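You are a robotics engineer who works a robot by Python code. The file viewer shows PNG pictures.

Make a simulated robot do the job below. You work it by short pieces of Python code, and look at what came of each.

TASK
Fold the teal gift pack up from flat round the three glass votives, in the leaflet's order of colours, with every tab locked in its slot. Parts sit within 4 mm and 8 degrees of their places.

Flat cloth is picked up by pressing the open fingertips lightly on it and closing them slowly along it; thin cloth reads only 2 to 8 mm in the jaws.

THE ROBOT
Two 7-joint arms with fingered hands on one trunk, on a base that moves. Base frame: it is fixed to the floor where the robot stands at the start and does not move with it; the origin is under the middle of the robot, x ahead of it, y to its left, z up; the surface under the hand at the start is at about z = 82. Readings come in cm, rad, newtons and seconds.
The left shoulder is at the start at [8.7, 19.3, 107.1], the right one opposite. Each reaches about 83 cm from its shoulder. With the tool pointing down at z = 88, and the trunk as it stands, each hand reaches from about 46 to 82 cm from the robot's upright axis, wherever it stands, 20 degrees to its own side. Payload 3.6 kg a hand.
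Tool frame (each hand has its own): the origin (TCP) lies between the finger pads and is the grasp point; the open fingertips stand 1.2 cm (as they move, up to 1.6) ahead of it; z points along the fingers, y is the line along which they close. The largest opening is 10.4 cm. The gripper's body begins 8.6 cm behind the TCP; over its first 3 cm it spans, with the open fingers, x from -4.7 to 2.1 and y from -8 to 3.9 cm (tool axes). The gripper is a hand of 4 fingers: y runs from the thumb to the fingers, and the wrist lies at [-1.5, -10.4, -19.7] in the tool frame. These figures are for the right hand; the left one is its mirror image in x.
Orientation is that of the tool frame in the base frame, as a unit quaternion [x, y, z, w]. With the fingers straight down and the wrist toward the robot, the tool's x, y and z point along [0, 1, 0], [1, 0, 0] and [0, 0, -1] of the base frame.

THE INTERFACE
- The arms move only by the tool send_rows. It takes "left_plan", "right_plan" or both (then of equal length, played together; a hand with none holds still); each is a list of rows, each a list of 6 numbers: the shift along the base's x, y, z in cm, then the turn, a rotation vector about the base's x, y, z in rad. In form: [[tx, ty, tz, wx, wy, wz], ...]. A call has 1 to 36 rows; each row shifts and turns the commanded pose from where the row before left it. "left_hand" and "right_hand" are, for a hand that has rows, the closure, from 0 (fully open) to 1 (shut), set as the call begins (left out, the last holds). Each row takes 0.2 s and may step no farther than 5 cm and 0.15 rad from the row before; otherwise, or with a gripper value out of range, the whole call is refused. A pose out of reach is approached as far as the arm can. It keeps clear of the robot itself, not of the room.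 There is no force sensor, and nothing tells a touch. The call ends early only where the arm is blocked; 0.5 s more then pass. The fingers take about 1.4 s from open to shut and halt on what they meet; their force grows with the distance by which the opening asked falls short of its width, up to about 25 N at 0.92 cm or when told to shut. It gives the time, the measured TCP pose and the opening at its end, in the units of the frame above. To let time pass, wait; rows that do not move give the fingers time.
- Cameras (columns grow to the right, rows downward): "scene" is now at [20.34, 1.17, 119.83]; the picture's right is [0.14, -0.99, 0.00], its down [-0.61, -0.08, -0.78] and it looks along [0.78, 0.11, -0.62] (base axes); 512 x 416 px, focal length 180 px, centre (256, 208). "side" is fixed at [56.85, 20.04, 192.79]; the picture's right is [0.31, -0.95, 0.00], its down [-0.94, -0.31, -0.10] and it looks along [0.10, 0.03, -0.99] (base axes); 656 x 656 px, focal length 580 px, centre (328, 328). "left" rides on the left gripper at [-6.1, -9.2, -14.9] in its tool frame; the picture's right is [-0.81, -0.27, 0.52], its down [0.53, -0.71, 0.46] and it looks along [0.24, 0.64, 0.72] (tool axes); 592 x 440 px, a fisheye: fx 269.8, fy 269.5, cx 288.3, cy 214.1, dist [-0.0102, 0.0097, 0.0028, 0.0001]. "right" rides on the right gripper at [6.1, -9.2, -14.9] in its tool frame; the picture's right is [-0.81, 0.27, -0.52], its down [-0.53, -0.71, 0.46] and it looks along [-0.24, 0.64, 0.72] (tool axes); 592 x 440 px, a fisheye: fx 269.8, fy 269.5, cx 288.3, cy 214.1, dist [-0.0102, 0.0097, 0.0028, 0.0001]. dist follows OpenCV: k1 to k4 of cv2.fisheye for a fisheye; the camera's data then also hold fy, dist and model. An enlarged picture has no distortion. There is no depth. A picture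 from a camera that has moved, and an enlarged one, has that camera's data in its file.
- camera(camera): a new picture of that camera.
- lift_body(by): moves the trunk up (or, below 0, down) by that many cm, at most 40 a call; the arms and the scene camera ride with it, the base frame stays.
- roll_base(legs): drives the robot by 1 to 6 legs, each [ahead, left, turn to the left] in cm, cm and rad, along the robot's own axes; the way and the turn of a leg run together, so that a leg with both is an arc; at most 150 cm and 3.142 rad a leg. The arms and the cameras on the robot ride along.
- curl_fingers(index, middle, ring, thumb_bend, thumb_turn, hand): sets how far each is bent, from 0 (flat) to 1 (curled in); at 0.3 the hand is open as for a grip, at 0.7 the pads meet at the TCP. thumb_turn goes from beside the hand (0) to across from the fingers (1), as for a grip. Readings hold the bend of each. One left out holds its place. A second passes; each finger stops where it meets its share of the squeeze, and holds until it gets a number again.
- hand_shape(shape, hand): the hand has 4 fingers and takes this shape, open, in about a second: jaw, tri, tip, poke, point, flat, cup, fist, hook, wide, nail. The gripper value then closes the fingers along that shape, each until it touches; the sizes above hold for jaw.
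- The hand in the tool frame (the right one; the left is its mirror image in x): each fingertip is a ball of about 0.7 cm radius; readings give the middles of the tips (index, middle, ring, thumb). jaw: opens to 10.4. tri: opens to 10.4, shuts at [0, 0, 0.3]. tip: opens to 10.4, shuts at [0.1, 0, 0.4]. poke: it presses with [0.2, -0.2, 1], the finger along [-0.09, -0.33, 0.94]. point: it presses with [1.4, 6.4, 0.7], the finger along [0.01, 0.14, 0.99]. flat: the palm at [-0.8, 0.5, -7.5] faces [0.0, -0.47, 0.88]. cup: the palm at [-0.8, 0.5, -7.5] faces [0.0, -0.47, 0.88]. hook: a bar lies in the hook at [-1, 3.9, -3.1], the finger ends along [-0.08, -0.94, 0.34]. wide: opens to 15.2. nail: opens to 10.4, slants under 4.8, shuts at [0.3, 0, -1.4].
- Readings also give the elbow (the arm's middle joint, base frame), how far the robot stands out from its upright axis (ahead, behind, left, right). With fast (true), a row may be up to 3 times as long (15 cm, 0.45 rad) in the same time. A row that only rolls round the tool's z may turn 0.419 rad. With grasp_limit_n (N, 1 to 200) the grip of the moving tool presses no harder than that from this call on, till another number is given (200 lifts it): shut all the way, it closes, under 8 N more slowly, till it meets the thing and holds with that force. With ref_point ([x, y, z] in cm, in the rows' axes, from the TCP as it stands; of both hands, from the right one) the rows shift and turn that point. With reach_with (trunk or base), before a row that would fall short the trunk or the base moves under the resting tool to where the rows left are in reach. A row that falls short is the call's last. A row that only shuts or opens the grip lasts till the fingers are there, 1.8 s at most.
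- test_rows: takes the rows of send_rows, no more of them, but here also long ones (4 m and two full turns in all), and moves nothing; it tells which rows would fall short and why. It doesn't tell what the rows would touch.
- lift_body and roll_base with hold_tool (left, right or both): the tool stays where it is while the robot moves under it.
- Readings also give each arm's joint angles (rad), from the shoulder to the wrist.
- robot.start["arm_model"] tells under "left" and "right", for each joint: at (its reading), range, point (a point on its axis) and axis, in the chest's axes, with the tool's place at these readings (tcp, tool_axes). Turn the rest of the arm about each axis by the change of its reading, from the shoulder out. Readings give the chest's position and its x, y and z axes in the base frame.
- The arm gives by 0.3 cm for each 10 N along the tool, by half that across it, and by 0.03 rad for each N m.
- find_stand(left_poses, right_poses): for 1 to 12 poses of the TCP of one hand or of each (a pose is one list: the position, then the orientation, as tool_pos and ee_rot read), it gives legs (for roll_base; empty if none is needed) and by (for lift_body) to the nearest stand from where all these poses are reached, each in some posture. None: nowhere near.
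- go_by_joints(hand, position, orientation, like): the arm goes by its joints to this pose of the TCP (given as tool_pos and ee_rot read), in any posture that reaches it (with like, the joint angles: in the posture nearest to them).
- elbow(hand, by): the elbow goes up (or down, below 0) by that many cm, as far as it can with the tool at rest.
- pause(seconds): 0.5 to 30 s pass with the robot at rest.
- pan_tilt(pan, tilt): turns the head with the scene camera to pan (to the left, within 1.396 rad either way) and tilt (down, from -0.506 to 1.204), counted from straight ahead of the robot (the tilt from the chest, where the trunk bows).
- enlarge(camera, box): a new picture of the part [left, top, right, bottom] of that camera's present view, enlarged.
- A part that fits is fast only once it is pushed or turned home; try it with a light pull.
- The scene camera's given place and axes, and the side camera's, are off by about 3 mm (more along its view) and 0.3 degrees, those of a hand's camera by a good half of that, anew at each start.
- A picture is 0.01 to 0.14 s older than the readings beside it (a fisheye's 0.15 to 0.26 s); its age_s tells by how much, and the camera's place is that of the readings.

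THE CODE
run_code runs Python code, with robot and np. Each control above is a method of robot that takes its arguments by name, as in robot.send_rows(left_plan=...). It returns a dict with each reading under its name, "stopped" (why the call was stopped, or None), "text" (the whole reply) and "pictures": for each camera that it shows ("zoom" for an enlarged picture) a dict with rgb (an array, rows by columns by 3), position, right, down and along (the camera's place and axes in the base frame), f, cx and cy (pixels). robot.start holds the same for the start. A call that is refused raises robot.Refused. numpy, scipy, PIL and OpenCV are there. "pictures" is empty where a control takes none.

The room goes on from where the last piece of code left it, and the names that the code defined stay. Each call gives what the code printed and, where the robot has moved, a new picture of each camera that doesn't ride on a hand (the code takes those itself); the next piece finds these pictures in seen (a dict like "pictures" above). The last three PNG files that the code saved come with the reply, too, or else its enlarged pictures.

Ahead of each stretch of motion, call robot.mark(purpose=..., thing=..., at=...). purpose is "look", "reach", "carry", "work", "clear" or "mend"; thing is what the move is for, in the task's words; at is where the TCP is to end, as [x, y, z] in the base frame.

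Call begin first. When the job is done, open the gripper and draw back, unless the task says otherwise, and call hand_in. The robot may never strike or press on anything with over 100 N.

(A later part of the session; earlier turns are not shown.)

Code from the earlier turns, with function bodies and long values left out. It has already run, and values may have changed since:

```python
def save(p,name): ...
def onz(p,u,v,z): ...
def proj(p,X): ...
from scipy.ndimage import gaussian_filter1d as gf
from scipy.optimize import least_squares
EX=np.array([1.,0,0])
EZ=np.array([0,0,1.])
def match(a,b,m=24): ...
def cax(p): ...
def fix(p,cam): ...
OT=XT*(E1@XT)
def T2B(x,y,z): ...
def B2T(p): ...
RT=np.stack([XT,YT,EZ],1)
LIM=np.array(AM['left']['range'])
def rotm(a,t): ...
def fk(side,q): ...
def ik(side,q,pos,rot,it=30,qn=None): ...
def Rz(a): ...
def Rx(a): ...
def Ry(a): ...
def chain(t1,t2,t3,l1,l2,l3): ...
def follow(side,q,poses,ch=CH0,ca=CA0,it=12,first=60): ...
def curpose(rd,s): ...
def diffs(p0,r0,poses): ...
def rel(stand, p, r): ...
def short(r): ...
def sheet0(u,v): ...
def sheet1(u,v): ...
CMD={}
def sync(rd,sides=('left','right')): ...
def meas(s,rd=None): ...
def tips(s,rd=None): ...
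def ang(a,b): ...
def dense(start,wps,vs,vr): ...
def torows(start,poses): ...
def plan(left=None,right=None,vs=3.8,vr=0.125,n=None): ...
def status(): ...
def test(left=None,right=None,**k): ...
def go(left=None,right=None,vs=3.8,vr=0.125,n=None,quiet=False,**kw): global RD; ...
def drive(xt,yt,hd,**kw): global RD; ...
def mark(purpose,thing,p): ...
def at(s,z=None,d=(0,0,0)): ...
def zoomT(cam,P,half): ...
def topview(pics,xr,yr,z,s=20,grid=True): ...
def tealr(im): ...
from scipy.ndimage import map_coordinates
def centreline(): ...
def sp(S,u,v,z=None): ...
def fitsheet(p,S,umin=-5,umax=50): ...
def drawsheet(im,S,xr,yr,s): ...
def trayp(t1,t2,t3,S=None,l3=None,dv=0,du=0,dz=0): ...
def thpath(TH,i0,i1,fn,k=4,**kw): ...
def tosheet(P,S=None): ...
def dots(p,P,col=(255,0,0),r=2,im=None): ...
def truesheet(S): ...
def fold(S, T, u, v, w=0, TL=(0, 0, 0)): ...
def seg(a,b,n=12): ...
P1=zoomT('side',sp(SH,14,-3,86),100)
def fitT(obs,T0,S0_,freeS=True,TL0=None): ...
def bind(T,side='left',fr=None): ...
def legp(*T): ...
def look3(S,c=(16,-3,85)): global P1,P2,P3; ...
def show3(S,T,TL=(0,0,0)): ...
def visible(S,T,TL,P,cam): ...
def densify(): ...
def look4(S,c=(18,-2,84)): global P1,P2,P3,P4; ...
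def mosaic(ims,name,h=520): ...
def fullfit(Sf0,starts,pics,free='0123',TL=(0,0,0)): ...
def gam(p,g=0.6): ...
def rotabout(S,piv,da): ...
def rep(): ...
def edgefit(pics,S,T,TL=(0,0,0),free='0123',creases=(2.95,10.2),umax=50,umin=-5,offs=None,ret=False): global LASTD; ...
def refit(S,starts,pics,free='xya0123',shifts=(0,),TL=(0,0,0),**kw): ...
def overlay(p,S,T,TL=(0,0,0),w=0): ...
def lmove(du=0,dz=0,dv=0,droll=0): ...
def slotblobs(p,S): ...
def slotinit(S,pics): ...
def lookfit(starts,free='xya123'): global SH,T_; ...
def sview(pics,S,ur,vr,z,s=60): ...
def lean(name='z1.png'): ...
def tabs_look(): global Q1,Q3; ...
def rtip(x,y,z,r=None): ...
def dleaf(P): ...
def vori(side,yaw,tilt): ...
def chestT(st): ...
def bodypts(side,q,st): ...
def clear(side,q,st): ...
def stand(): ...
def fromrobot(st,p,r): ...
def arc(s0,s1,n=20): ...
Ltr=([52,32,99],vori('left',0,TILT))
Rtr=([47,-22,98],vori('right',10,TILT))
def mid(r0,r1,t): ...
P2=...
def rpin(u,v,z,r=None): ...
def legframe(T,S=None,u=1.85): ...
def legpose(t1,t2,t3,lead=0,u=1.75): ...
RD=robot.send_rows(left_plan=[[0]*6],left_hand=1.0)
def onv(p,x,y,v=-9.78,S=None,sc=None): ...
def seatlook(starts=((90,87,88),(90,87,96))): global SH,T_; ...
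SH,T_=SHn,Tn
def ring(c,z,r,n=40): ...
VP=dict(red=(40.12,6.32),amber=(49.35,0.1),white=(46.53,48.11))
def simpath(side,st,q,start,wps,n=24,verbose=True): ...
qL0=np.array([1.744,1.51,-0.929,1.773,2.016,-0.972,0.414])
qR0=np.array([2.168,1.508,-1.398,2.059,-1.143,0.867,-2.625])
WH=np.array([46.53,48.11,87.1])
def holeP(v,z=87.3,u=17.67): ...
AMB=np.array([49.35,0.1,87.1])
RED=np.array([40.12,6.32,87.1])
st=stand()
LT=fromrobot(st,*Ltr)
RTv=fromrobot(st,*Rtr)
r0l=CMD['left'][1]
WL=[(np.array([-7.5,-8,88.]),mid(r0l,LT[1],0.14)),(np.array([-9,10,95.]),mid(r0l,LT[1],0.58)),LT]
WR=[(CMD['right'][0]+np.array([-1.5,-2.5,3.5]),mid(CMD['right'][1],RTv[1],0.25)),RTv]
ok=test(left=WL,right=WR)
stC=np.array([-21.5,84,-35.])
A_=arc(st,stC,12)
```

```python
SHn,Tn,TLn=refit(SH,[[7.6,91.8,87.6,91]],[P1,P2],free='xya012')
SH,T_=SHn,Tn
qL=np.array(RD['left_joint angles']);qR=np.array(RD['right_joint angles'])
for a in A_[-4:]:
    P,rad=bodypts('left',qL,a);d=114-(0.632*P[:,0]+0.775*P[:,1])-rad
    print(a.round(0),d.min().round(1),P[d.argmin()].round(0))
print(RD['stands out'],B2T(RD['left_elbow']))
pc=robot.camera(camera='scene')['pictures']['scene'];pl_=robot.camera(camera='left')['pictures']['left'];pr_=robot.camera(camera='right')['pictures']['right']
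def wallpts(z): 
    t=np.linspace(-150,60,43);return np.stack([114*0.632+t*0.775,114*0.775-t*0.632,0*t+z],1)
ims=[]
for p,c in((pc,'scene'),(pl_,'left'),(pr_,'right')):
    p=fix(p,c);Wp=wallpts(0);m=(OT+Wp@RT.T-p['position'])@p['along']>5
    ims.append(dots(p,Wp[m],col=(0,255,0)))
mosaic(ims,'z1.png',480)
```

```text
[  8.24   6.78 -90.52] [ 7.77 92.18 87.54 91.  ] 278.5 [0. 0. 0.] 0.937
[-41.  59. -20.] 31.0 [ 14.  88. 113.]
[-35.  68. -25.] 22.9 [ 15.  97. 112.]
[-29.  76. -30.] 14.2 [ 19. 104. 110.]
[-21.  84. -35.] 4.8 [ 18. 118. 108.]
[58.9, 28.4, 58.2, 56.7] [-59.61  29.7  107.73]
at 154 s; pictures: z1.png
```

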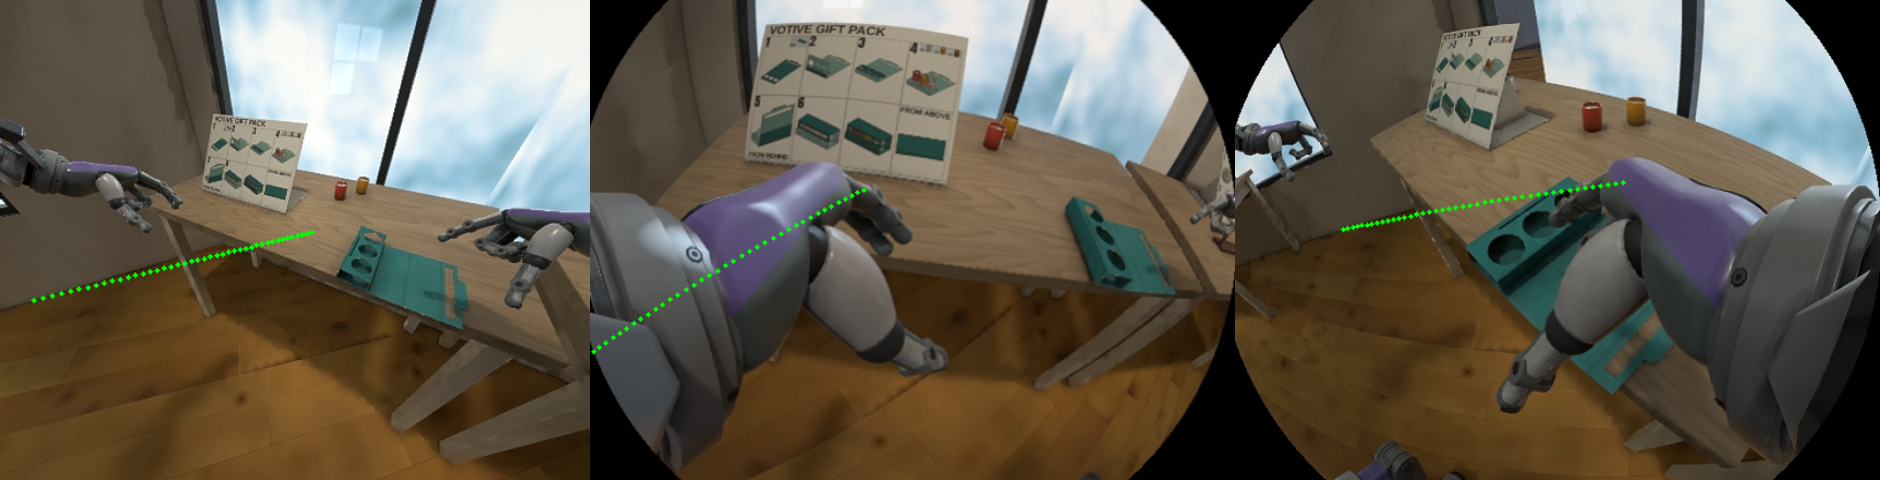

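```python
Z1=fix(robot.enlarge(camera='right',box=[0,40,150,280])['pictures']['zoom'],'right')
save(Z1,'z1.png');print(Z1['rgb'].shape)
p=fix(pr_,'right')
print('foot',B2T(onz(p,(1297-1235)*592/646,248*440/480,0)))
for x,y in [(1250,252),(1300,238),(1340,230)]: print('wallbase',B2T(onz(p,(x-1235)*592/646,y*440/480,0)))
for st in [(-21.5,84,-35),(-20,80,-30),(-19,78,-28),(-19,76,-25),(-18,74,-25),(-18,72,-20)]:
    rg=vori('left',-38,40);s0=fromrobot(st,*Ltr)
    W=[(np.array([46,72,97.]),mid(s0[1],rg,0.5)),(np.array([47.5,55,94.]),rg),(WH-rg[:,2]*4.0,rg),(WH,rg)]
    P,rad=bodypts('left',qL,st);d=114-(0.632*P[:,0]+0.775*P[:,1])-rad
    A2=arc(stand(),np.array(st,float),24)
    print(st,'wall',d.min().round(1),'arc',round(min(min(clear('left',qL,a)[0],clear('right',qR,a)[0]) for a in A2),1),end=' ');res=simpath('left',st,qL,s0,W)
```

```text
(592, 592, 3)
foot [-94.4 210.4   0. ]
wallbase [-167.38  282.66    0.  ]
wallbase [-90.19 223.4    0.  ]
wallbase [-47.79 186.93   0.  ]
(-21.5, 84, -35) wall 4.8 arc 9.7 rows 10 err 0.0 0.0 clear [17.5 16.7 16.2 15.6 14.6 13.8 11.6  9.   7.1  6.2  6.3  6.5] end 6.3 10 marg 0.61 q [ 1.82  0.31 -0.72  0.69  1.34 -0.98  0.23] elbow [25. 84. 99.]
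(-20, 80, -30) wall 5.8 arc 9.4 rows 10 err 0.0 0.0 clear [19.3 17.9 16.7 15.7 14.6 13.7 11.4  8.9  7.1  6.2  6.3  6.5] end 6.3 10 marg 0.73 q [ 1.77  0.33 -0.79  0.88  1.36 -0.99  0.32] elbow [26. 85. 97.]
(-19, 78, -28) wall 6.1 arc 8.9 rows 10 err 0.0 0.0 clear [19.8 18.2 16.8 15.6 14.5 13.7 11.2  8.8  7.1  6.2  6.3  6.5] end 6.3 10 marg 0.75 q [ 1.75  0.36 -0.81  0.98  1.36 -1.    0.36] elbow [27. 86. 97.]
(-19, 76, -25) wall 6.5 arc 8.1 rows 10 err 0.0 0.0 clear [20.7 18.9 17.3 16.  14.7 13.8 11.5  9.   7.2  6.2  6.3  6.5] end 6.3 10 marg 0.74 q [ 1.75  0.33 -0.82  0.97  1.38 -1.01  0.33] elbow [26. 85. 97.]
(-18, 74, -25) wall 7.4 arc 7.3 rows 10 err 0.0 0.0 clear [19.3 17.8 16.5 15.4 14.3 13.2 10.7  8.5  6.9  6.1  6.4  6.5] end 6.3 10 marg 0.75 q [ 1.71  0.42 -0.83  1.11  1.38 -1.01  0.4 ] elbow [27. 86. 96.]
(-18, 72, -20) wall 6.7 arc 4.4 rows 11 err 0.0 0.0 clear [21.9 19.8 17.9 16.3 15.  13.9 11.7  9.1  7.3  6.2  6.3  6.5] end 6.3 10 marg 0.73 q [ 1.74  0.33 -0.85  1.05  1.41 -1.02  0.33] elbow [26. 85. 96.]
at 154 s; pictures: z1.png
```

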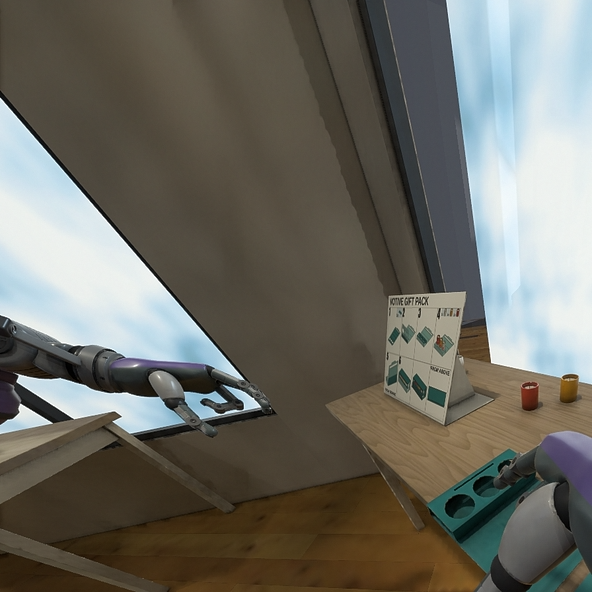

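```python
print('feet',B2T(onz(Z1,231,510,0)),B2T(onz(Z1,163,590,0)))
for z in (72,76,82): print(z,'corner',B2T(onz(Z1,120,413,z)),'edge',B2T(onz(Z1,0,462,z)),'far edge',B2T(onz(Z1,0,435,z)))
for x,y in [(100,535),(231,504),(370,472)]:
    P=B2T(onz(Z1,x,y,0));print(P,0.632*P[0]+0.775*P[1])
# room for the elbow if it is lowered
for by in (0,-8,-14):
    pass
print(robot.start.keys())
```

```text
feet [-91.42 204.99   0.  ] [-127.19  151.33    0.  ]
72 corner [-96.18 249.22  72.  ] edge [-134.84  213.83   72.  ] far edge [-163.27  298.17   72.  ]
76 corner [-87.64 221.64  76.  ] edge [-122.55  189.68   76.  ] far edge [-148.23  265.85   76.  ]
82 corner [-74.83 180.27  82.  ] edge [-104.12  153.46   82.  ] far edge [-125.67  217.37   82.  ]
[-177.3   265.62    0.  ] 93.80463686691449
[-91.17 214.46   0.  ] 108.5905635563739
[  6.31 155.04   0.  ] 124.1430725598778
dict_keys(['stopped', 'text', 't', 'left_tool_pos', 'left_ee_rot', 'left_gripper_width', 'left_shape', 'left_bend', 'left_fingertips', 'left_joint angles', 'left_elbow', 'right_tool_pos', 'right_ee_rot', 'right_gripper_width', 'right_shape', 'right_bend', 'right_fingertips', 'right_joint angles', 'right_elbow', 'trunk travel left (down, up)', 'robot x, y, heading', 'stands out', 'chest position', 'chest axes', 'head pan, tilt', 'pictures', 'arm_model'])
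at 154 s; pictures: none, as the robot has not moved
```

```python
RD=robot.elbow(hand='left',by=-14);print(RD['stopped'],RD['stands out'],B2T(RD['left_elbow']),RD['left_joint angles'])
qL=np.array(RD['left_joint angles']);stC=np.array([-20.,80,-31])
P,rad=bodypts('left',qL,stC);print('wall',(114-(0.632*P[:,0]+0.775*P[:,1])-rad).min())
A2=arc(stand(),stC,24);cmin=min(min(clear('left',qL,a)[0],clear('right',qR,a)[0]) for a in A2);print('arc',cmin)
if cmin>7:
    drive(*stC);sync(RD);status()
```

```text
None [58.9, 28.4, 54.9, 56.7] [-50.9   27.22  93.39] [1.133, 0.96, 0.19, 1.775, 1.503, -1.566, 0.539]
wall 7.382593591277185
arc 8.776831019059255
base [-21.07  80.33] -29.404537128154438 None
left pos [39.59 83.04 98.96] dev [0. 0. 0.] rotdev [0. 0. 0.] w 7.51 q [ 1.13  0.96  0.19  1.77  1.5  -1.56  0.54]
right pos [ 8.62 38.3  98.01] dev [0. 0. 0.] rotdev [0. 0. 0.] w 11.54 q [ 2.24  1.51 -1.47  2.06 -1.14  0.86 -2.62]
at 167 s; pictures: scene, side
```

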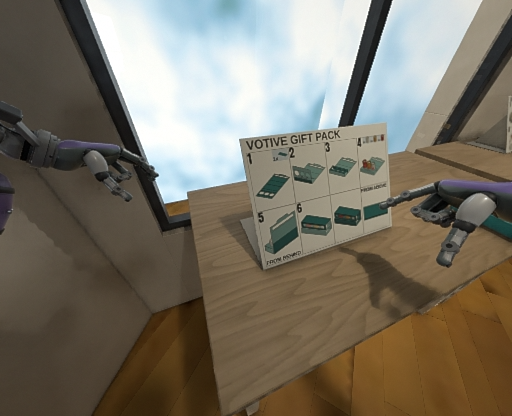

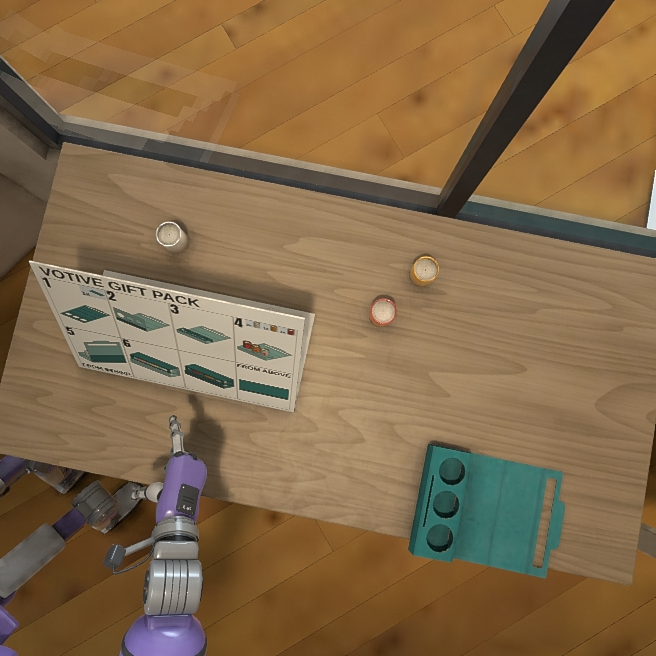

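```python
print(RD['left_fingertips'])
st=stand();qL=np.array(RD['left_joint angles'])
rg=vori('left',-38,40)
GP=np.array([0.05,0,0.55])   # middle of the three tips on a 4.65 cm votive (tool frame)
pg=np.array([46.53,48.11,86.95])-rg@GP
W=[(np.array([46.5,72,97.]),mid(CMD['left'][1],rg,0.5)),(np.array([48.5,56,94.]),rg),(pg-rg[:,2]*4.0,rg)]
res=simpath('left',st,qL,CMD['left'],W+[(pg,rg)])
if test(left=W+[(pg,rg)]):
    mark('reach','white votive',pg)
    go(left=W,vs=3.2)
    print('clear',clear('left',np.array(RD['left_joint angles']),st),B2T(RD['left_elbow']))
    A=zoomT('side',[46.5,52,88],70);B=zoomT('left',[46.53,48.11,86],110)
    Pts=np.vstack([ring(VP['white'],z,2.33) for z in (82,88.1)])
    mosaic([dots(A,Pts,r=1,col=(0,255,0)),dots(B,Pts,r=1,col=(0,255,0))],'z1.png',620)
```

```text
[[-0.93, 4.37, 0.41], [0.9, 4.52, 0.39], [2.58, -0.68, -5.62], [-0.01, -4.61, 0.32]]
rows 11 err 0.0 0.0 clear [20.  18.5 17.4 16.4 15.5 14.7 13.  10.6  8.6  7.1  6.6  6.5] end 6.3 10 marg 0.65 q [ 1.82  0.27 -0.75  0.73  1.36 -1.01  0.22] elbow [25. 84. 99.]
test 12 rows: every row is in reach
t 170.5 rows 13
left pos [48.25 50.6  90.77] dev [-0.06  0.22  0.3 ] rotdev [ 0.06 -0.1   0.04] w 7.51 q [ 1.83  0.21 -0.43  0.69  1.12 -1.18  0.15]
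right pos [ 8.65 38.31 98.01] dev [0.03 0.02 0.  ] rotdev [0. 0. 0.] w 11.54 q [ 2.24  1.51 -1.47  2.06 -1.14  0.86 -2.62]
clear (np.float64(6.674933265225414), 10) [24.49 83.06 99.45]
at 170 s; pictures: scene, side, z1.png
```

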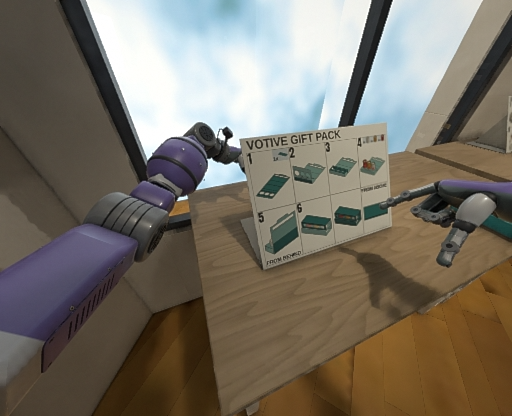

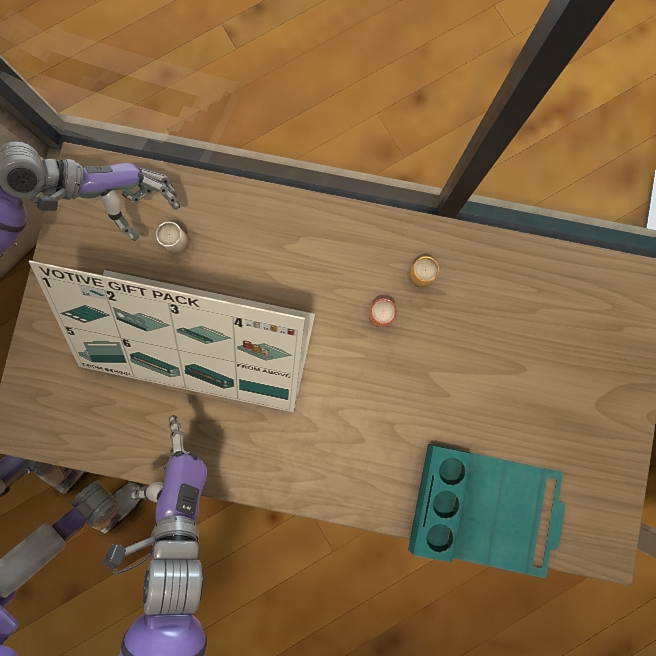

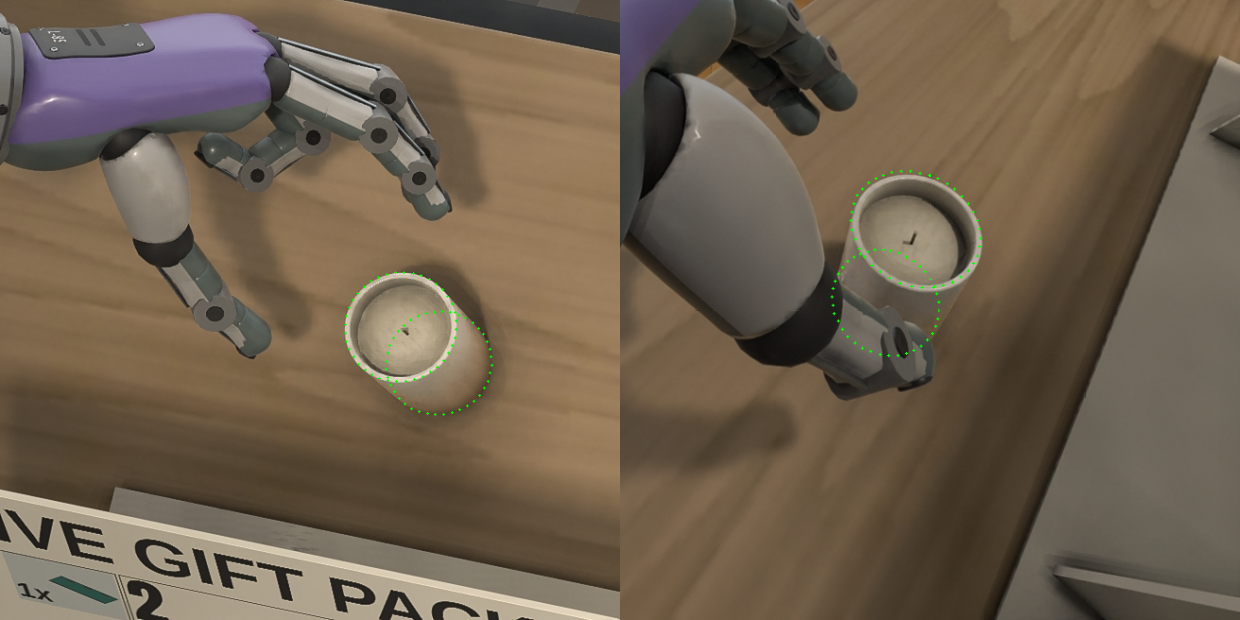

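```python
def rimfit(p,c0,z,r=2.33,free_r=False):
    # centre of a votive's outer rim at height z, from the edge in picture p
    g=gf(np.log(np.asarray(p['rgb']).astype(float)+8),0.8,axis=0);g=gf(g,0.8,axis=1)
    t=np.linspace(0,2*np.pi,72,endpoint=False);c=np.array(c0[:2],float)
    for win in (0.3,0.15,0.1):
        ds=np.linspace(-win,win,31);A=[];b=[]
        for a in t:
            n=np.array([np.cos(a),np.sin(a)]);P=np.c_[c+np.outer(r+ds,n),np.full(len(ds),z)]
            q=proj(p,OT+P@RT.T)-0.5
            pr=np.stack([map_coordinates(g[...,k],[q[:,1],q[:,0]],order=1) for k in range(3)],1)
            d=np.linalg.norm(np.gradient(pr,axis=0),axis=1);i=d.argmax()
            if 0<i<len(ds)-1: A.append(np.r_[n,1,d[i]]);b.append(ds[i])
        A=np.array(A);b=np.array(b);w=np.sqrt(A[:,3]/A[:,3].max())
        s=least_squares(lambda x:w*(A[:,:2]@x[:2]+(x[2] if free_r else 0)-b),[0,0,0],loss='cauchy',f_scale=0.03).x
        c=c+s[:2];r=r+(s[2] if free_r else 0)
    return np.r_[c,r]
print(rimfit(A,VP['white'],88.1,free_r=True),rimfit(B,VP['white'],88.1,free_r=True))
mosaic([dots(A,tips('left'),r=3),dots(B,tips('left'),r=3)],'z1.png',500)
c=(rimfit(A,VP['white'],88.1)[:2]+rimfit(B,VP['white'],88.1)[:2])/2;print(c)
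GP=np.array([0,0,0.37])
pg=np.r_[c,86.9]-rg@GP-np.array([0,0.1,0.1])*0
if np.linalg.norm(c-VP['white'])<0.4:
    go(left=[(pg,rg,1.6)])
    RD=robot.send_rows(left_plan=[[0]*6],left_hand=1.0,grasp_limit_n=14);status();print(tips('left'))
    A=zoomT('side',[46.5,50,88],50);B=zoomT('left',[46.53,48.11,86],90)
    mosaic([A['rgb'],B['rgb']],'z2.png',620)
```

```text
[46.61 48.19  2.23] [46.41 48.22  2.33]
[46.46 48.16]
t 171.6 rows 4
left pos [46.41 48.44 87.38] dev [-0.19  0.1   0.2 ] rotdev [0.   0.03 0.07] w 7.51 q [ 1.75  0.18 -0.44  0.74  1.09 -1.12  0.18]
right pos [ 8.65 38.31 98.01] dev [0.03 0.02 0.  ] rotdev [0. 0. 0.] w 11.54 q [ 2.24  1.51 -1.47  2.06 -1.14  0.86 -2.62]
left pos [46.44 48.46 87.39] dev [-0.16  0.11  0.21] rotdev [0.   0.03 0.07] w 4.03 q [ 1.75  0.18 -0.44  0.74  1.09 -1.12  0.18]
right pos [ 8.65 38.31 98.01] dev [0.03 0.02 0.  ] rotdev [0. 0. 0.] w 11.54 q [ 2.24  1.51 -1.47  2.06 -1.14  0.86 -2.62]
[[48.11 46.1  87.62]
 [48.79 47.07 86.51]
 [49.42 53.46 90.39]
 [44.09 50.07 87.24]]
at 174 s; pictures: scene, side, z1.png, z2.png
```

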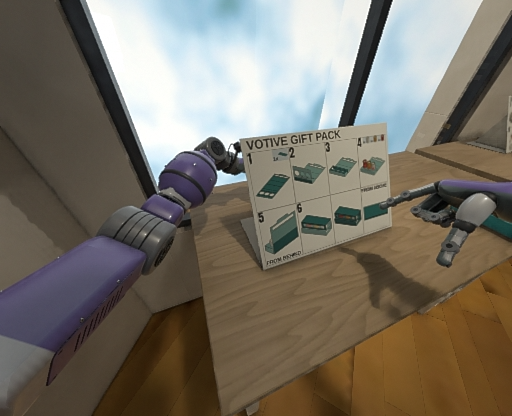

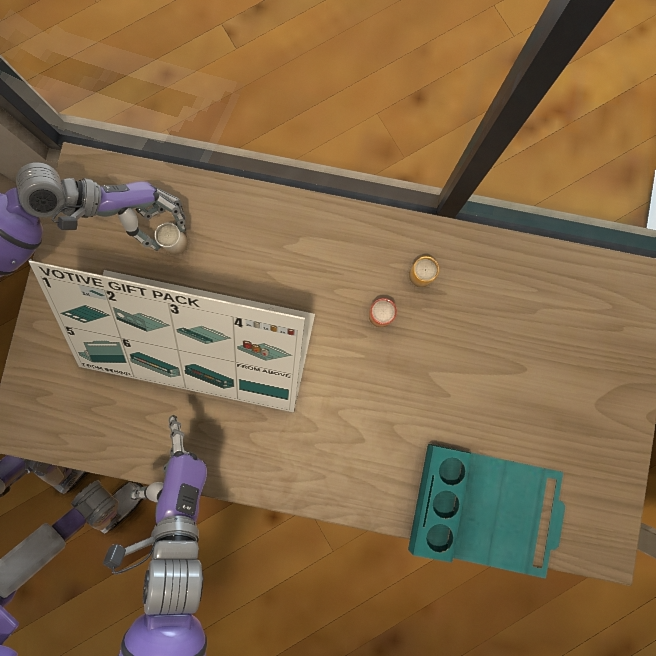

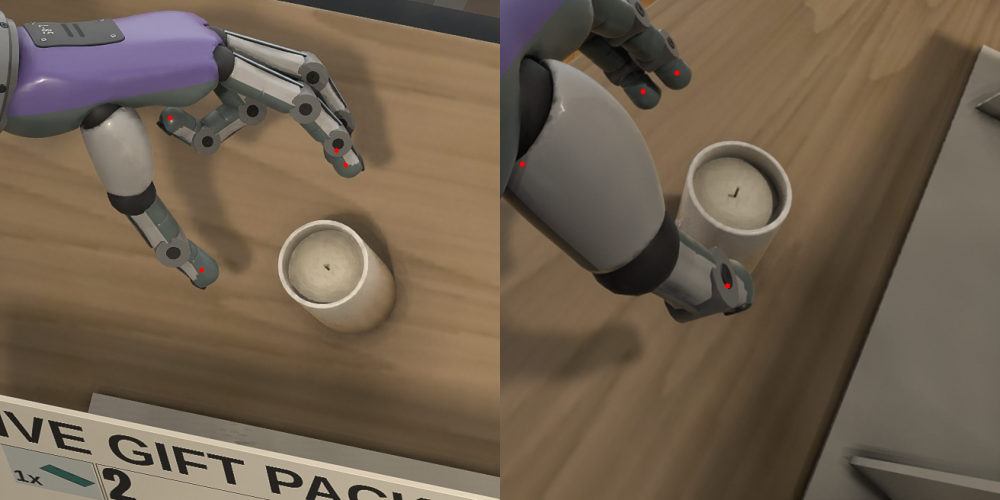

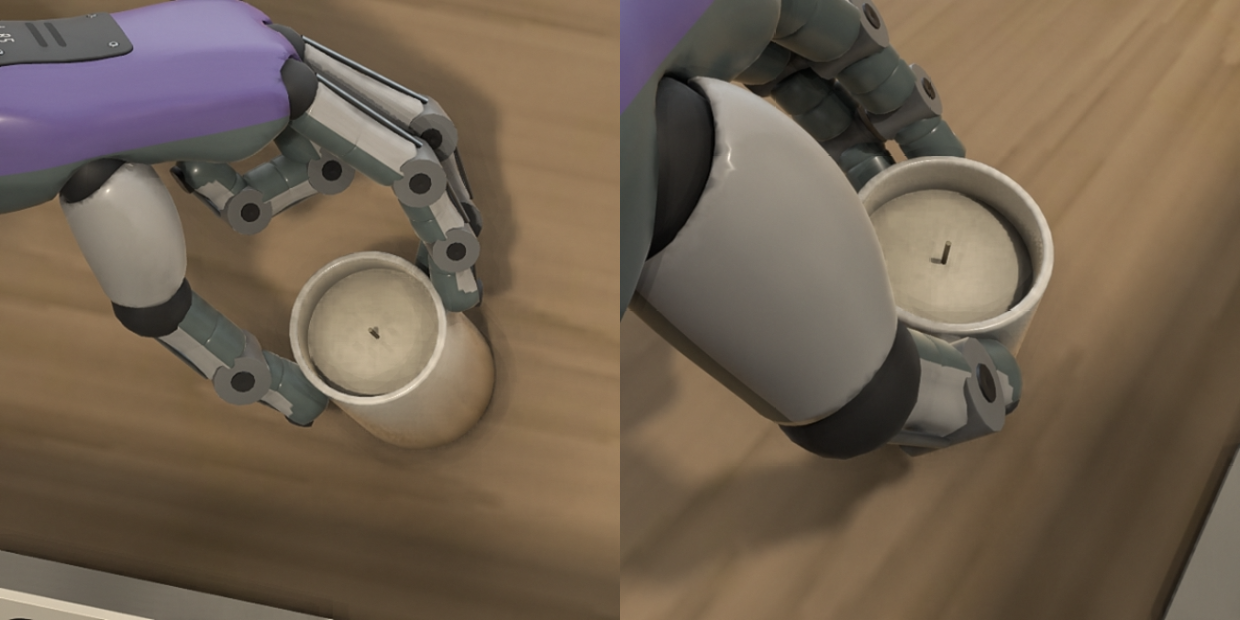

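```python
fa=rimfit(A,VP['white'],88.1,free_r=True);fb=rimfit(B,VP['white'],88.1,free_r=True);print(fa,fb)
p,r=meas('left');print('top centre in tool',r.T@(np.r_[fb[:2],88.1]-p),r.T@(np.r_[fa[:2],88.1]-p),'axis',r.T@EZ)
VT=dict(left=(r.T@(np.r_[(fa[:2]+fb[:2])/2,88.1]-p),r.T@EZ))
pc=fix(seen['scene'],'scene')
for x,y in [(150,316),(120,370),(95,415)]:
    P=B2T(onz(pc,x,y,0));print(P,0.632*P[0]+0.775*P[1])
st=stand();LT=fromrobot(st,*Ltr)
W=[(pg+np.array([0.3,0.5,3.]),rg,1.8),(np.array([48.5,56,94.5]),rg),(np.array([46.5,72,97.5]),mid(LT[1],rg,0.5)),LT]
if test(left=W):
    mark('carry','white votive',holeP(-6))
    go(left=W,vs=3.4)
    qL=np.array(RD['left_joint angles']);print(B2T(RD['left_elbow']))
    stB=np.array([-35.,-14,20])
    A2=arc(stand(),stB,24);print([np.round(a) for a in A2[::3]]);print('arc',[round(min(clear('left',qL,a)[0],clear('right',qR,a)[0]),1) for a in A2])
    B=zoomT('left',meas('left')[0],100);save(B,'z1.png')
```

```text
[46.42 48.27  2.23] [46.25 48.21  2.34]
top centre in tool [-0.7   0.01 -0.34] [-0.58  0.1  -0.44] axis [-0.64 -0.   -0.77]
[ 63.53 115.01   0.  ] 129.28642008429244
[ 41.56 127.41   0.  ] 125.00764857951548
[ 28.46 134.8    0.  ] 122.45619731331847
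test 13 rows: every row is in reach
t 177.0 rows 14
left pos [39.77 82.69 99.1 ] dev [-0.19  0.01  0.1 ] rotdev [0.42 0.06 0.2 ] w 3.9 q [ 1.15  0.96  0.17  1.77  1.5  -1.56  0.54]
right pos [ 8.66 38.29 97.99] dev [ 0.04 -0.   -0.02] rotdev [0. 0. 0.] w 11.54 q [ 2.23  1.51 -1.48  2.06 -1.14  0.86 -2.63]
[ 18.72 109.79  93.73]
[array([-21.,  80., -29.]), array([-27.,  69., -23.]), array([-33.,  57., -17.]), array([-36.,  45., -10.]), array([-39.,  33.,  -4.]), array([-40.,  20.,   3.]), array([-39.,   7.,   9.]), array([-37.,  -6.,  16.])]
arc [np.float64(12.6), np.float64(13.3), np.float64(13.8), np.float64(13.7), np.float64(11.8), np.float64(10.0), np.float64(8.4), np.float64(7.0), np.float64(6.0), np.float64(5.6), np.float64(5.7), np.float64(6.3), np.float64(7.5), np.float64(8.9), np.float64(10.2), np.float64(11.4), np.float64(12.5), np.float64(13.6), np.float64(14.5), np.float64(15.4), np.float64(16.2), np.float64(17.0), np.float64(17.6), np.float64(18.1)]
at 177 s; pictures: scene, side, z1.png
```

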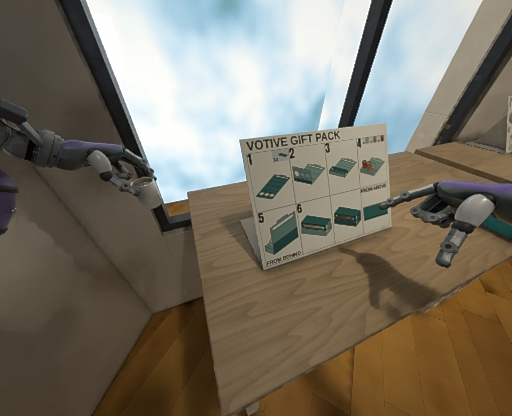

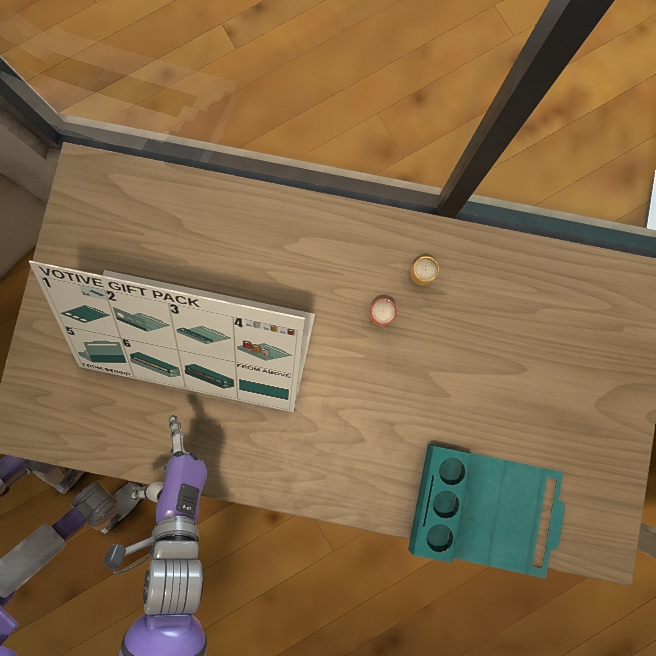

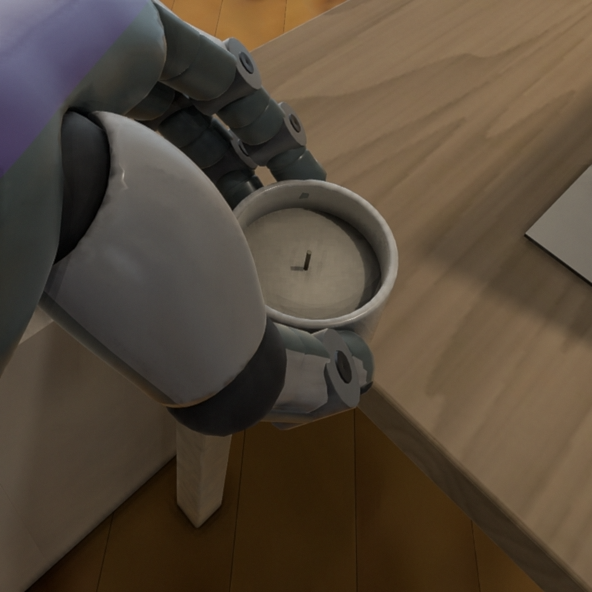

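```python
RV,HV=2.29,6.1
def cylpts(top,ax,cam):
    # outline points (table frame) and outward 3D offsets for a votive seen from cam
    e1=np.cross(ax,EX);e1/=np.linalg.norm(e1);e2=np.cross(ax,e1)
    t=np.linspace(0,2*np.pi,60,endpoint=False);N=np.outer(np.cos(t),e1)+np.outer(np.sin(t),e2)
    d=cam-top;dp=d-ax*(d@ax);L=np.linalg.norm(dp);f=dp/L;g=np.cross(ax,f);c=RV/L;s=np.sqrt(1-c*c)
    P=[top+RV*N];O=[N];K=[np.zeros(60)]
    for sg in (1,-1):
        n=f*c+sg*g*s;h=np.linspace(0.4,HV-0.4,20);P.append(top+RV*n-np.outer(h,ax));O.append(np.tile(n,(20,1)));K.append(np.ones(20))
    tt=np.linspace(-1.3,1.3,24);Nb=np.outer(np.cos(tt),f)+np.outer(np.sin(tt),g)
    P.append(top-HV*ax+(RV-0.03)*Nb);O.append(Nb);K.append(np.full(24,2))
    return np.vstack(P),np.vstack(O),np.concatenate(K)
def cyldraw(p,top,ax,col=(0,255,0)):
    return dots(dict(p,rgb=gam(p)),cylpts(top,ax,B2T(p['position']))[0],col=col,r=1)
def held(side):
    p,r=meas(side);return p+r@VT[side][0],r@VT[side][1]
top,ax=held('left')
Sc_=zoomT('scene',top-ax*3,32);Lc=zoomT('left',top-ax*2,70);Rc=zoomT('right',top-ax*3,30)
mosaic([cyldraw(p,top,ax) for p in (Sc_,Lc,Rc)],'z1.png',600)
print(RD['left_fingertips'])
```

```text
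[[-0.92, 2.52, 0.46], [0.93, 2.53, 0.48], [2.53, -0.42, -6.65], [-0.12, -2.86, 0.28]]
at 177 s; pictures: z1.png
```

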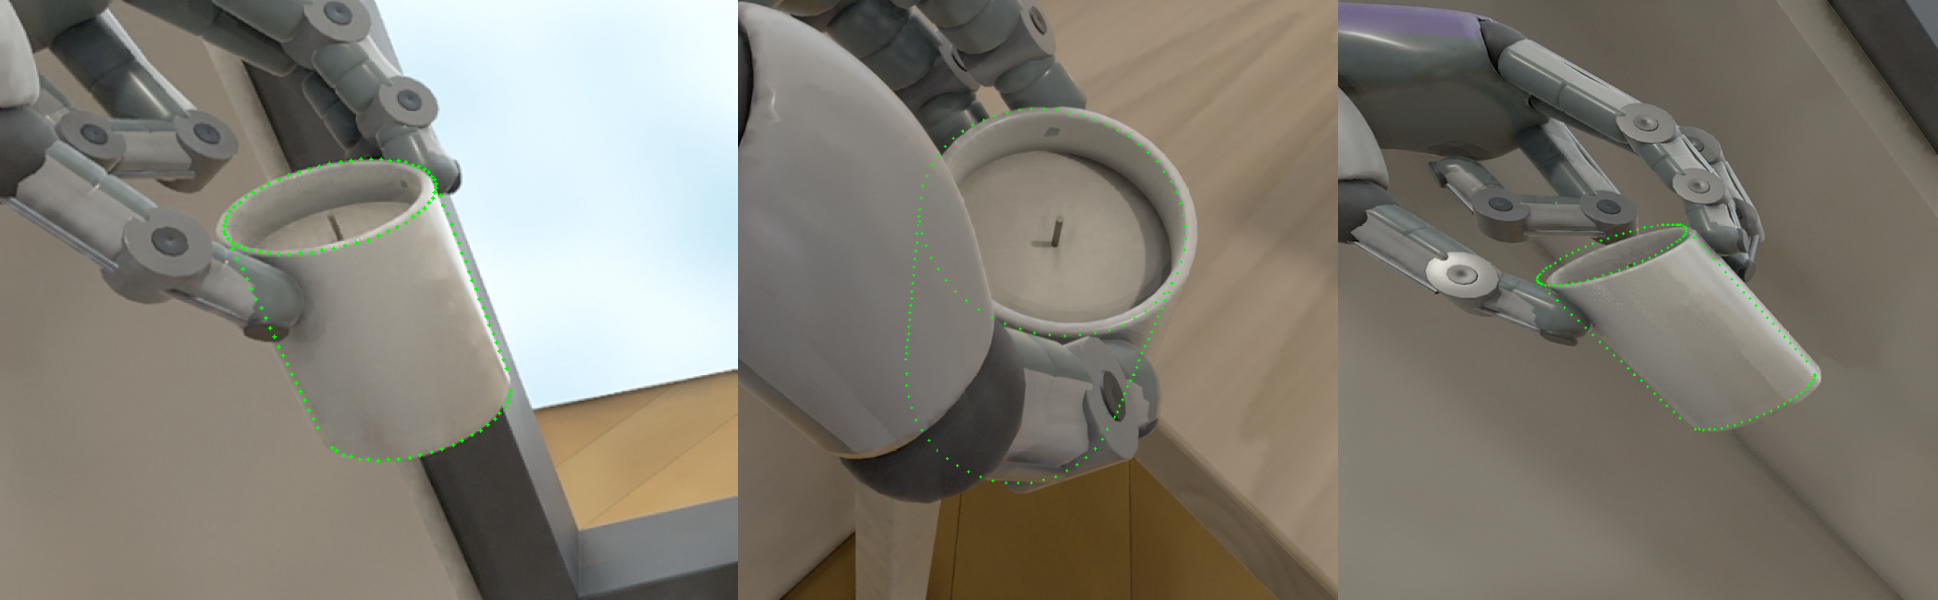

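```python
def legto(s0,s1):
    dh=np.radians(s1[2]-s0[2]);d=Rz(-s0[2])[:2,:2]@(np.array(s1[:2],float)-s0[:2])
    Vm=np.eye(2) if abs(dh)<1e-6 else np.array([[np.sin(dh),np.cos(dh)-1],[1-np.cos(dh),np.sin(dh)]])/dh
    l=np.linalg.solve(Vm,d);return [float(l[0]),float(l[1]),float(dh)]
s0=stand();sm=np.array([-43.,40,-9]);stB=np.array([-35.5,-14,20])
A2=arc(s0,sm,12)+arc(sm,stB,12)
cl=[round(min(clear('left',qL,a)[0],clear('right',qR,a)[0]),1) for a in A2];print(np.array(cl))
if min(cl)>8.5:
    RD=robot.roll_base(legs=[legto(s0,sm),legto(sm,stB)]);print(RD['stopped'],stand());sync(RD);status()
    look4(SH)
    SHn,Tn,TLn=refit(SH,[list(T_)],[P1,P2],free='xya012')
    top,ax=held('left')
    Sc_=zoomT('scene',top-ax*3,32);Lc=zoomT('left',top-ax*2,70);Rc=zoomT('side',top-ax*3,40)
    mosaic([cyldraw(p,top,ax) for p in (Sc_,Lc,Rc)],'z1.png',600)
    mosaic([overlay(P1,SHn,Tn),overlay(P2,SHn,Tn)],'z2.png',620)
```

```text
[12.6 13.7 14.7 13.5 11.7 10.1  8.7  7.8  7.4  7.5  8.2  9.4  9.4 10.5 11.8 13.  14.1 15.1 15.9 16.7 17.3 17.8 18.3 18.6]
at 177 s; pictures: none, as the robot has not moved
```

```python
best=[]
for sm in [(-42,55,-17),(-45,50,-14),(-46,45,-12),(-47,40,-9),(-44,58,-20)]:
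    sm=np.array(sm,float);A2=arc(s0,sm,12)+arc(sm,stB,14)
    c_=min(min(clear('left',qL,a)[0],clear('right',qR,a)[0]) for a in A2);print(sm,round(c_,1));best.append((c_,tuple(sm)))
c_,sm=[b for b in best if b[0]>9.5][0];sm=np.array(sm)
RD=robot.roll_base(legs=[legto(s0,sm),legto(sm,stB)]);print(RD['stopped'],stand());sync(RD);status()
look4(SH)
SHn,Tn,TLn=refit(SH,[list(T_)],[P1,P2],free='xya012')
top,ax=held('left')
Sc_=zoomT('scene',top-ax*3,32);Lc=zoomT('left',top-ax*2,70);Rc=zoomT('side',top-ax*3,40)
mosaic([cyldraw(p,top,ax) for p in (Sc_,Lc,Rc)],'z1.png',600)
mosaic([overlay(P1,SHn,Tn),overlay(P2,SHn,Tn)],'z2.png',620)
```

```text
[-42.  55. -17.] 9.5
[-45.  50. -14.] 10.0
[-46.  45. -12.] 9.1
[-47.  40.  -9.] 9.1
[-44.  58. -20.] 9.9
None [-35.26 -13.79  20.33]
left pos [ 2.44 34.26 99.02] dev [0. 0. 0.] rotdev [0. 0. 0.] w 3.98 q [ 1.15  0.96  0.16  1.76  1.5  -1.56  0.53]
right pos [ 16.07 -18.16  97.93] dev [0. 0. 0.] rotdev [0. 0. 0.] w 11.54 q [ 2.23  1.51 -1.48  2.06 -1.14  0.86 -2.63]
   [  8.27   6.77 -90.59] [ 8.41 90.96 88.84 91.  ] 279.2 [0. 0. 0.] 0.921
at 186 s; pictures: scene, side, z1.png, z2.png
```

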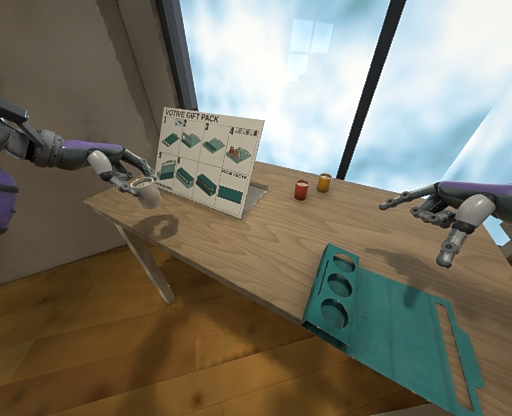

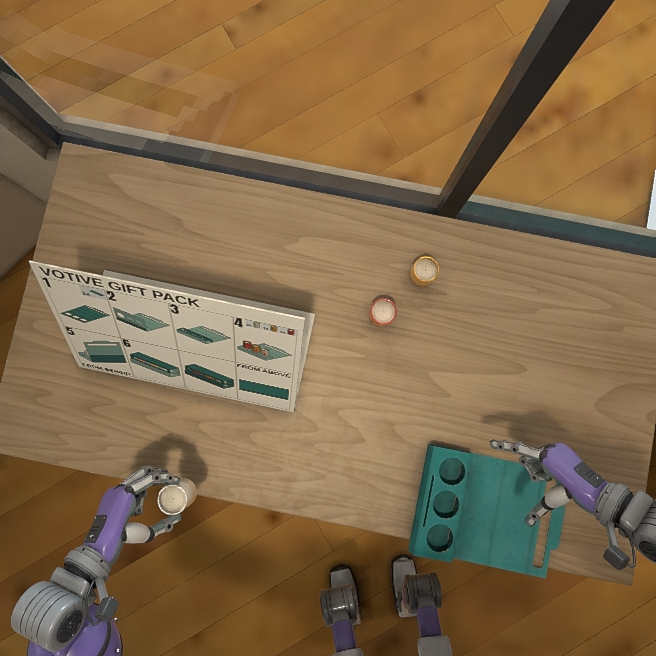

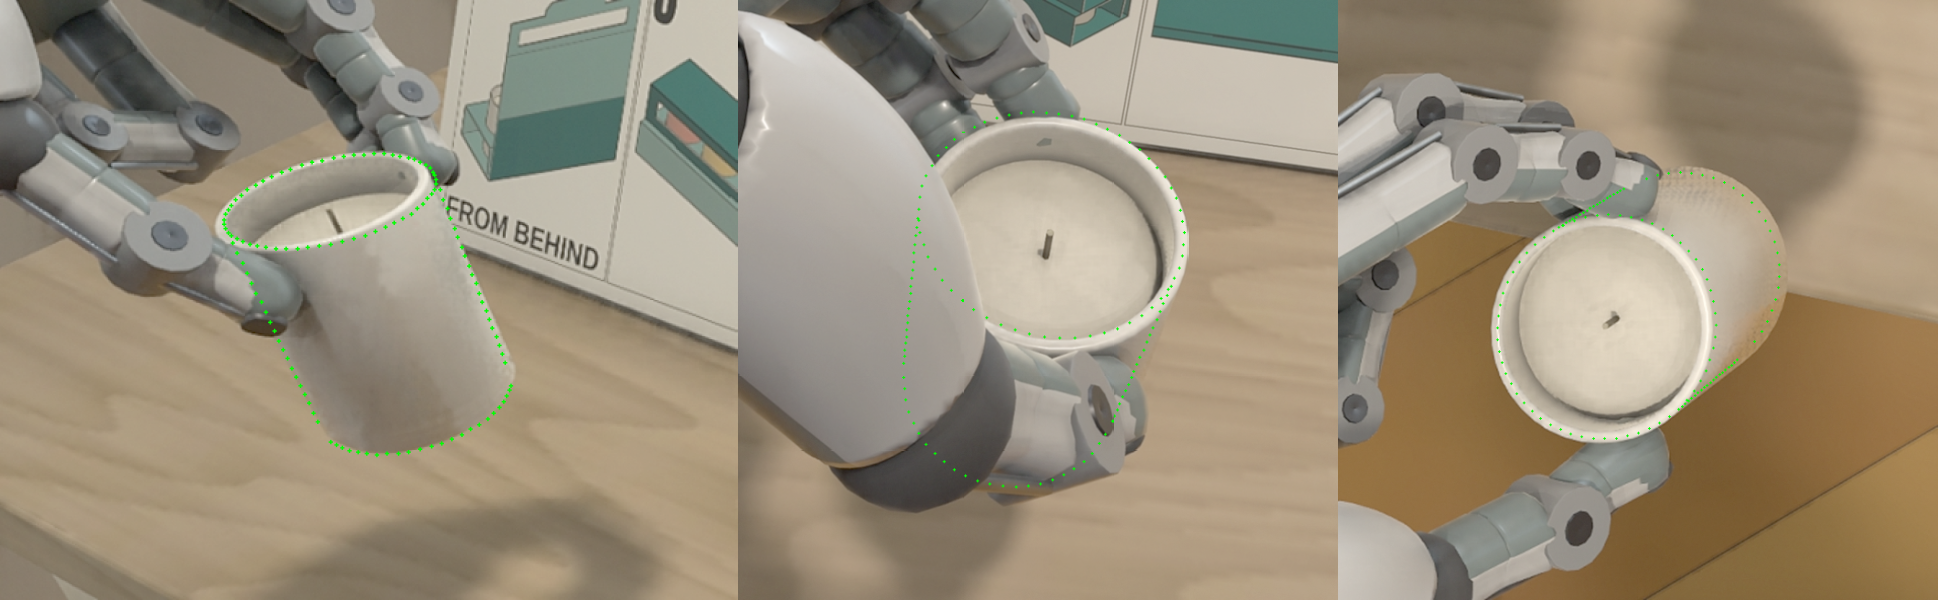

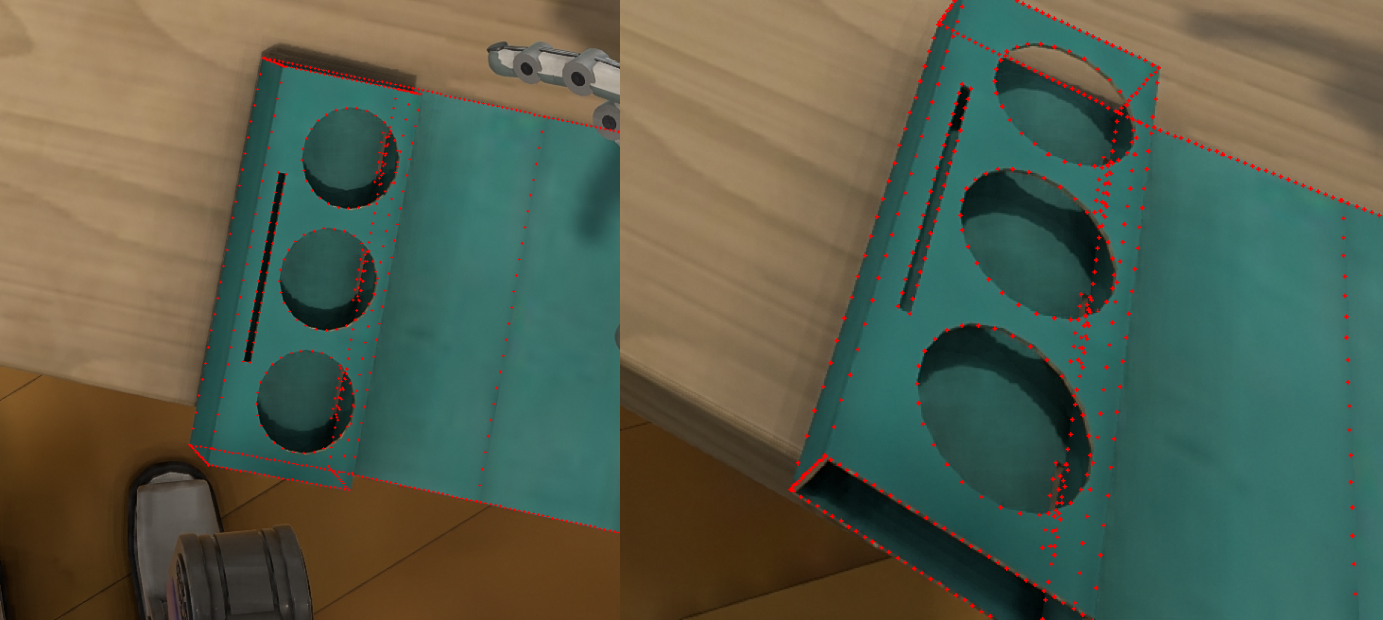

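```python
SH,T_=SHn,Tn;RV=2.33
vh=sp(SH,0,1,0)-sp(SH,0,0,0);uh=sp(SH,1,0,0)-sp(SH,0,0,0)
def vpose(side,bottom,r):
    return np.array(bottom)+HV*(r@VT[side][1])-r@VT[side][0],r
HC=fold(SH,T_,[5.98],[-6],0.09)[0];print(HC,tosheet(HC))
rg=vori('left',-40,40)
hov=vpose('left',np.r_[HC[:2],86.75]+uh*0.3,rg)
W=[(np.array([3.5,10,97.5]),mid(CMD['left'][1],rg,0.6)),(hov[0]+np.array([0.2,2.0,2.8]),rg),hov+(1.6,)]
if test(left=W):
    mark('carry','white votive into the near hole of the teal gift pack',vpose('left',sp(SH,17.67,-6,82.2),rg)[0])
    go(left=W,vs=4.0)
    top,ax=held('left');bt=top-HV*ax
    V1=zoomT('side',bt+EZ*1.5,36);V2=zoomT('scene',bt+EZ*1.5,36);V3=zoomT('right',bt+EZ*1.5,55);V4=zoomT('left',bt+EZ*2,80)
    def both(p): return dots(p,fold(SH,T_,5.98+2.45*np.cos(np.linspace(0,6.28,48)),-6+2.45*np.sin(np.linspace(0,6.28,48)),0.09),r=1,im=cyldraw(p,top,ax))
    mosaic([both(V1),both(V2)],'z1.png',700);mosaic([both(V3),both(V4)],'z2.png',700)
```

```text
[  2.09 -11.28  85.7 ] [[18.11 -6.   85.7 ]]
test 15 rows: every row is in reach
t 189.8 rows 15
left pos [  2.08 -11.3   92.23] dev [-0.11  0.07  0.09] rotdev [-0.48 -0.15  0.06] w 3.97 q [ 1.4   0.23 -0.7   2.02  1.4  -1.51  0.55]
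right pos [ 16.02 -18.1   98.09] dev [-0.05  0.06  0.16] rotdev [0. 0. 0.] w 11.54 q [ 2.23  1.51 -1.48  2.06 -1.14  0.86 -2.63]
at 190 s; pictures: scene, side, z1.png, z2.png
```

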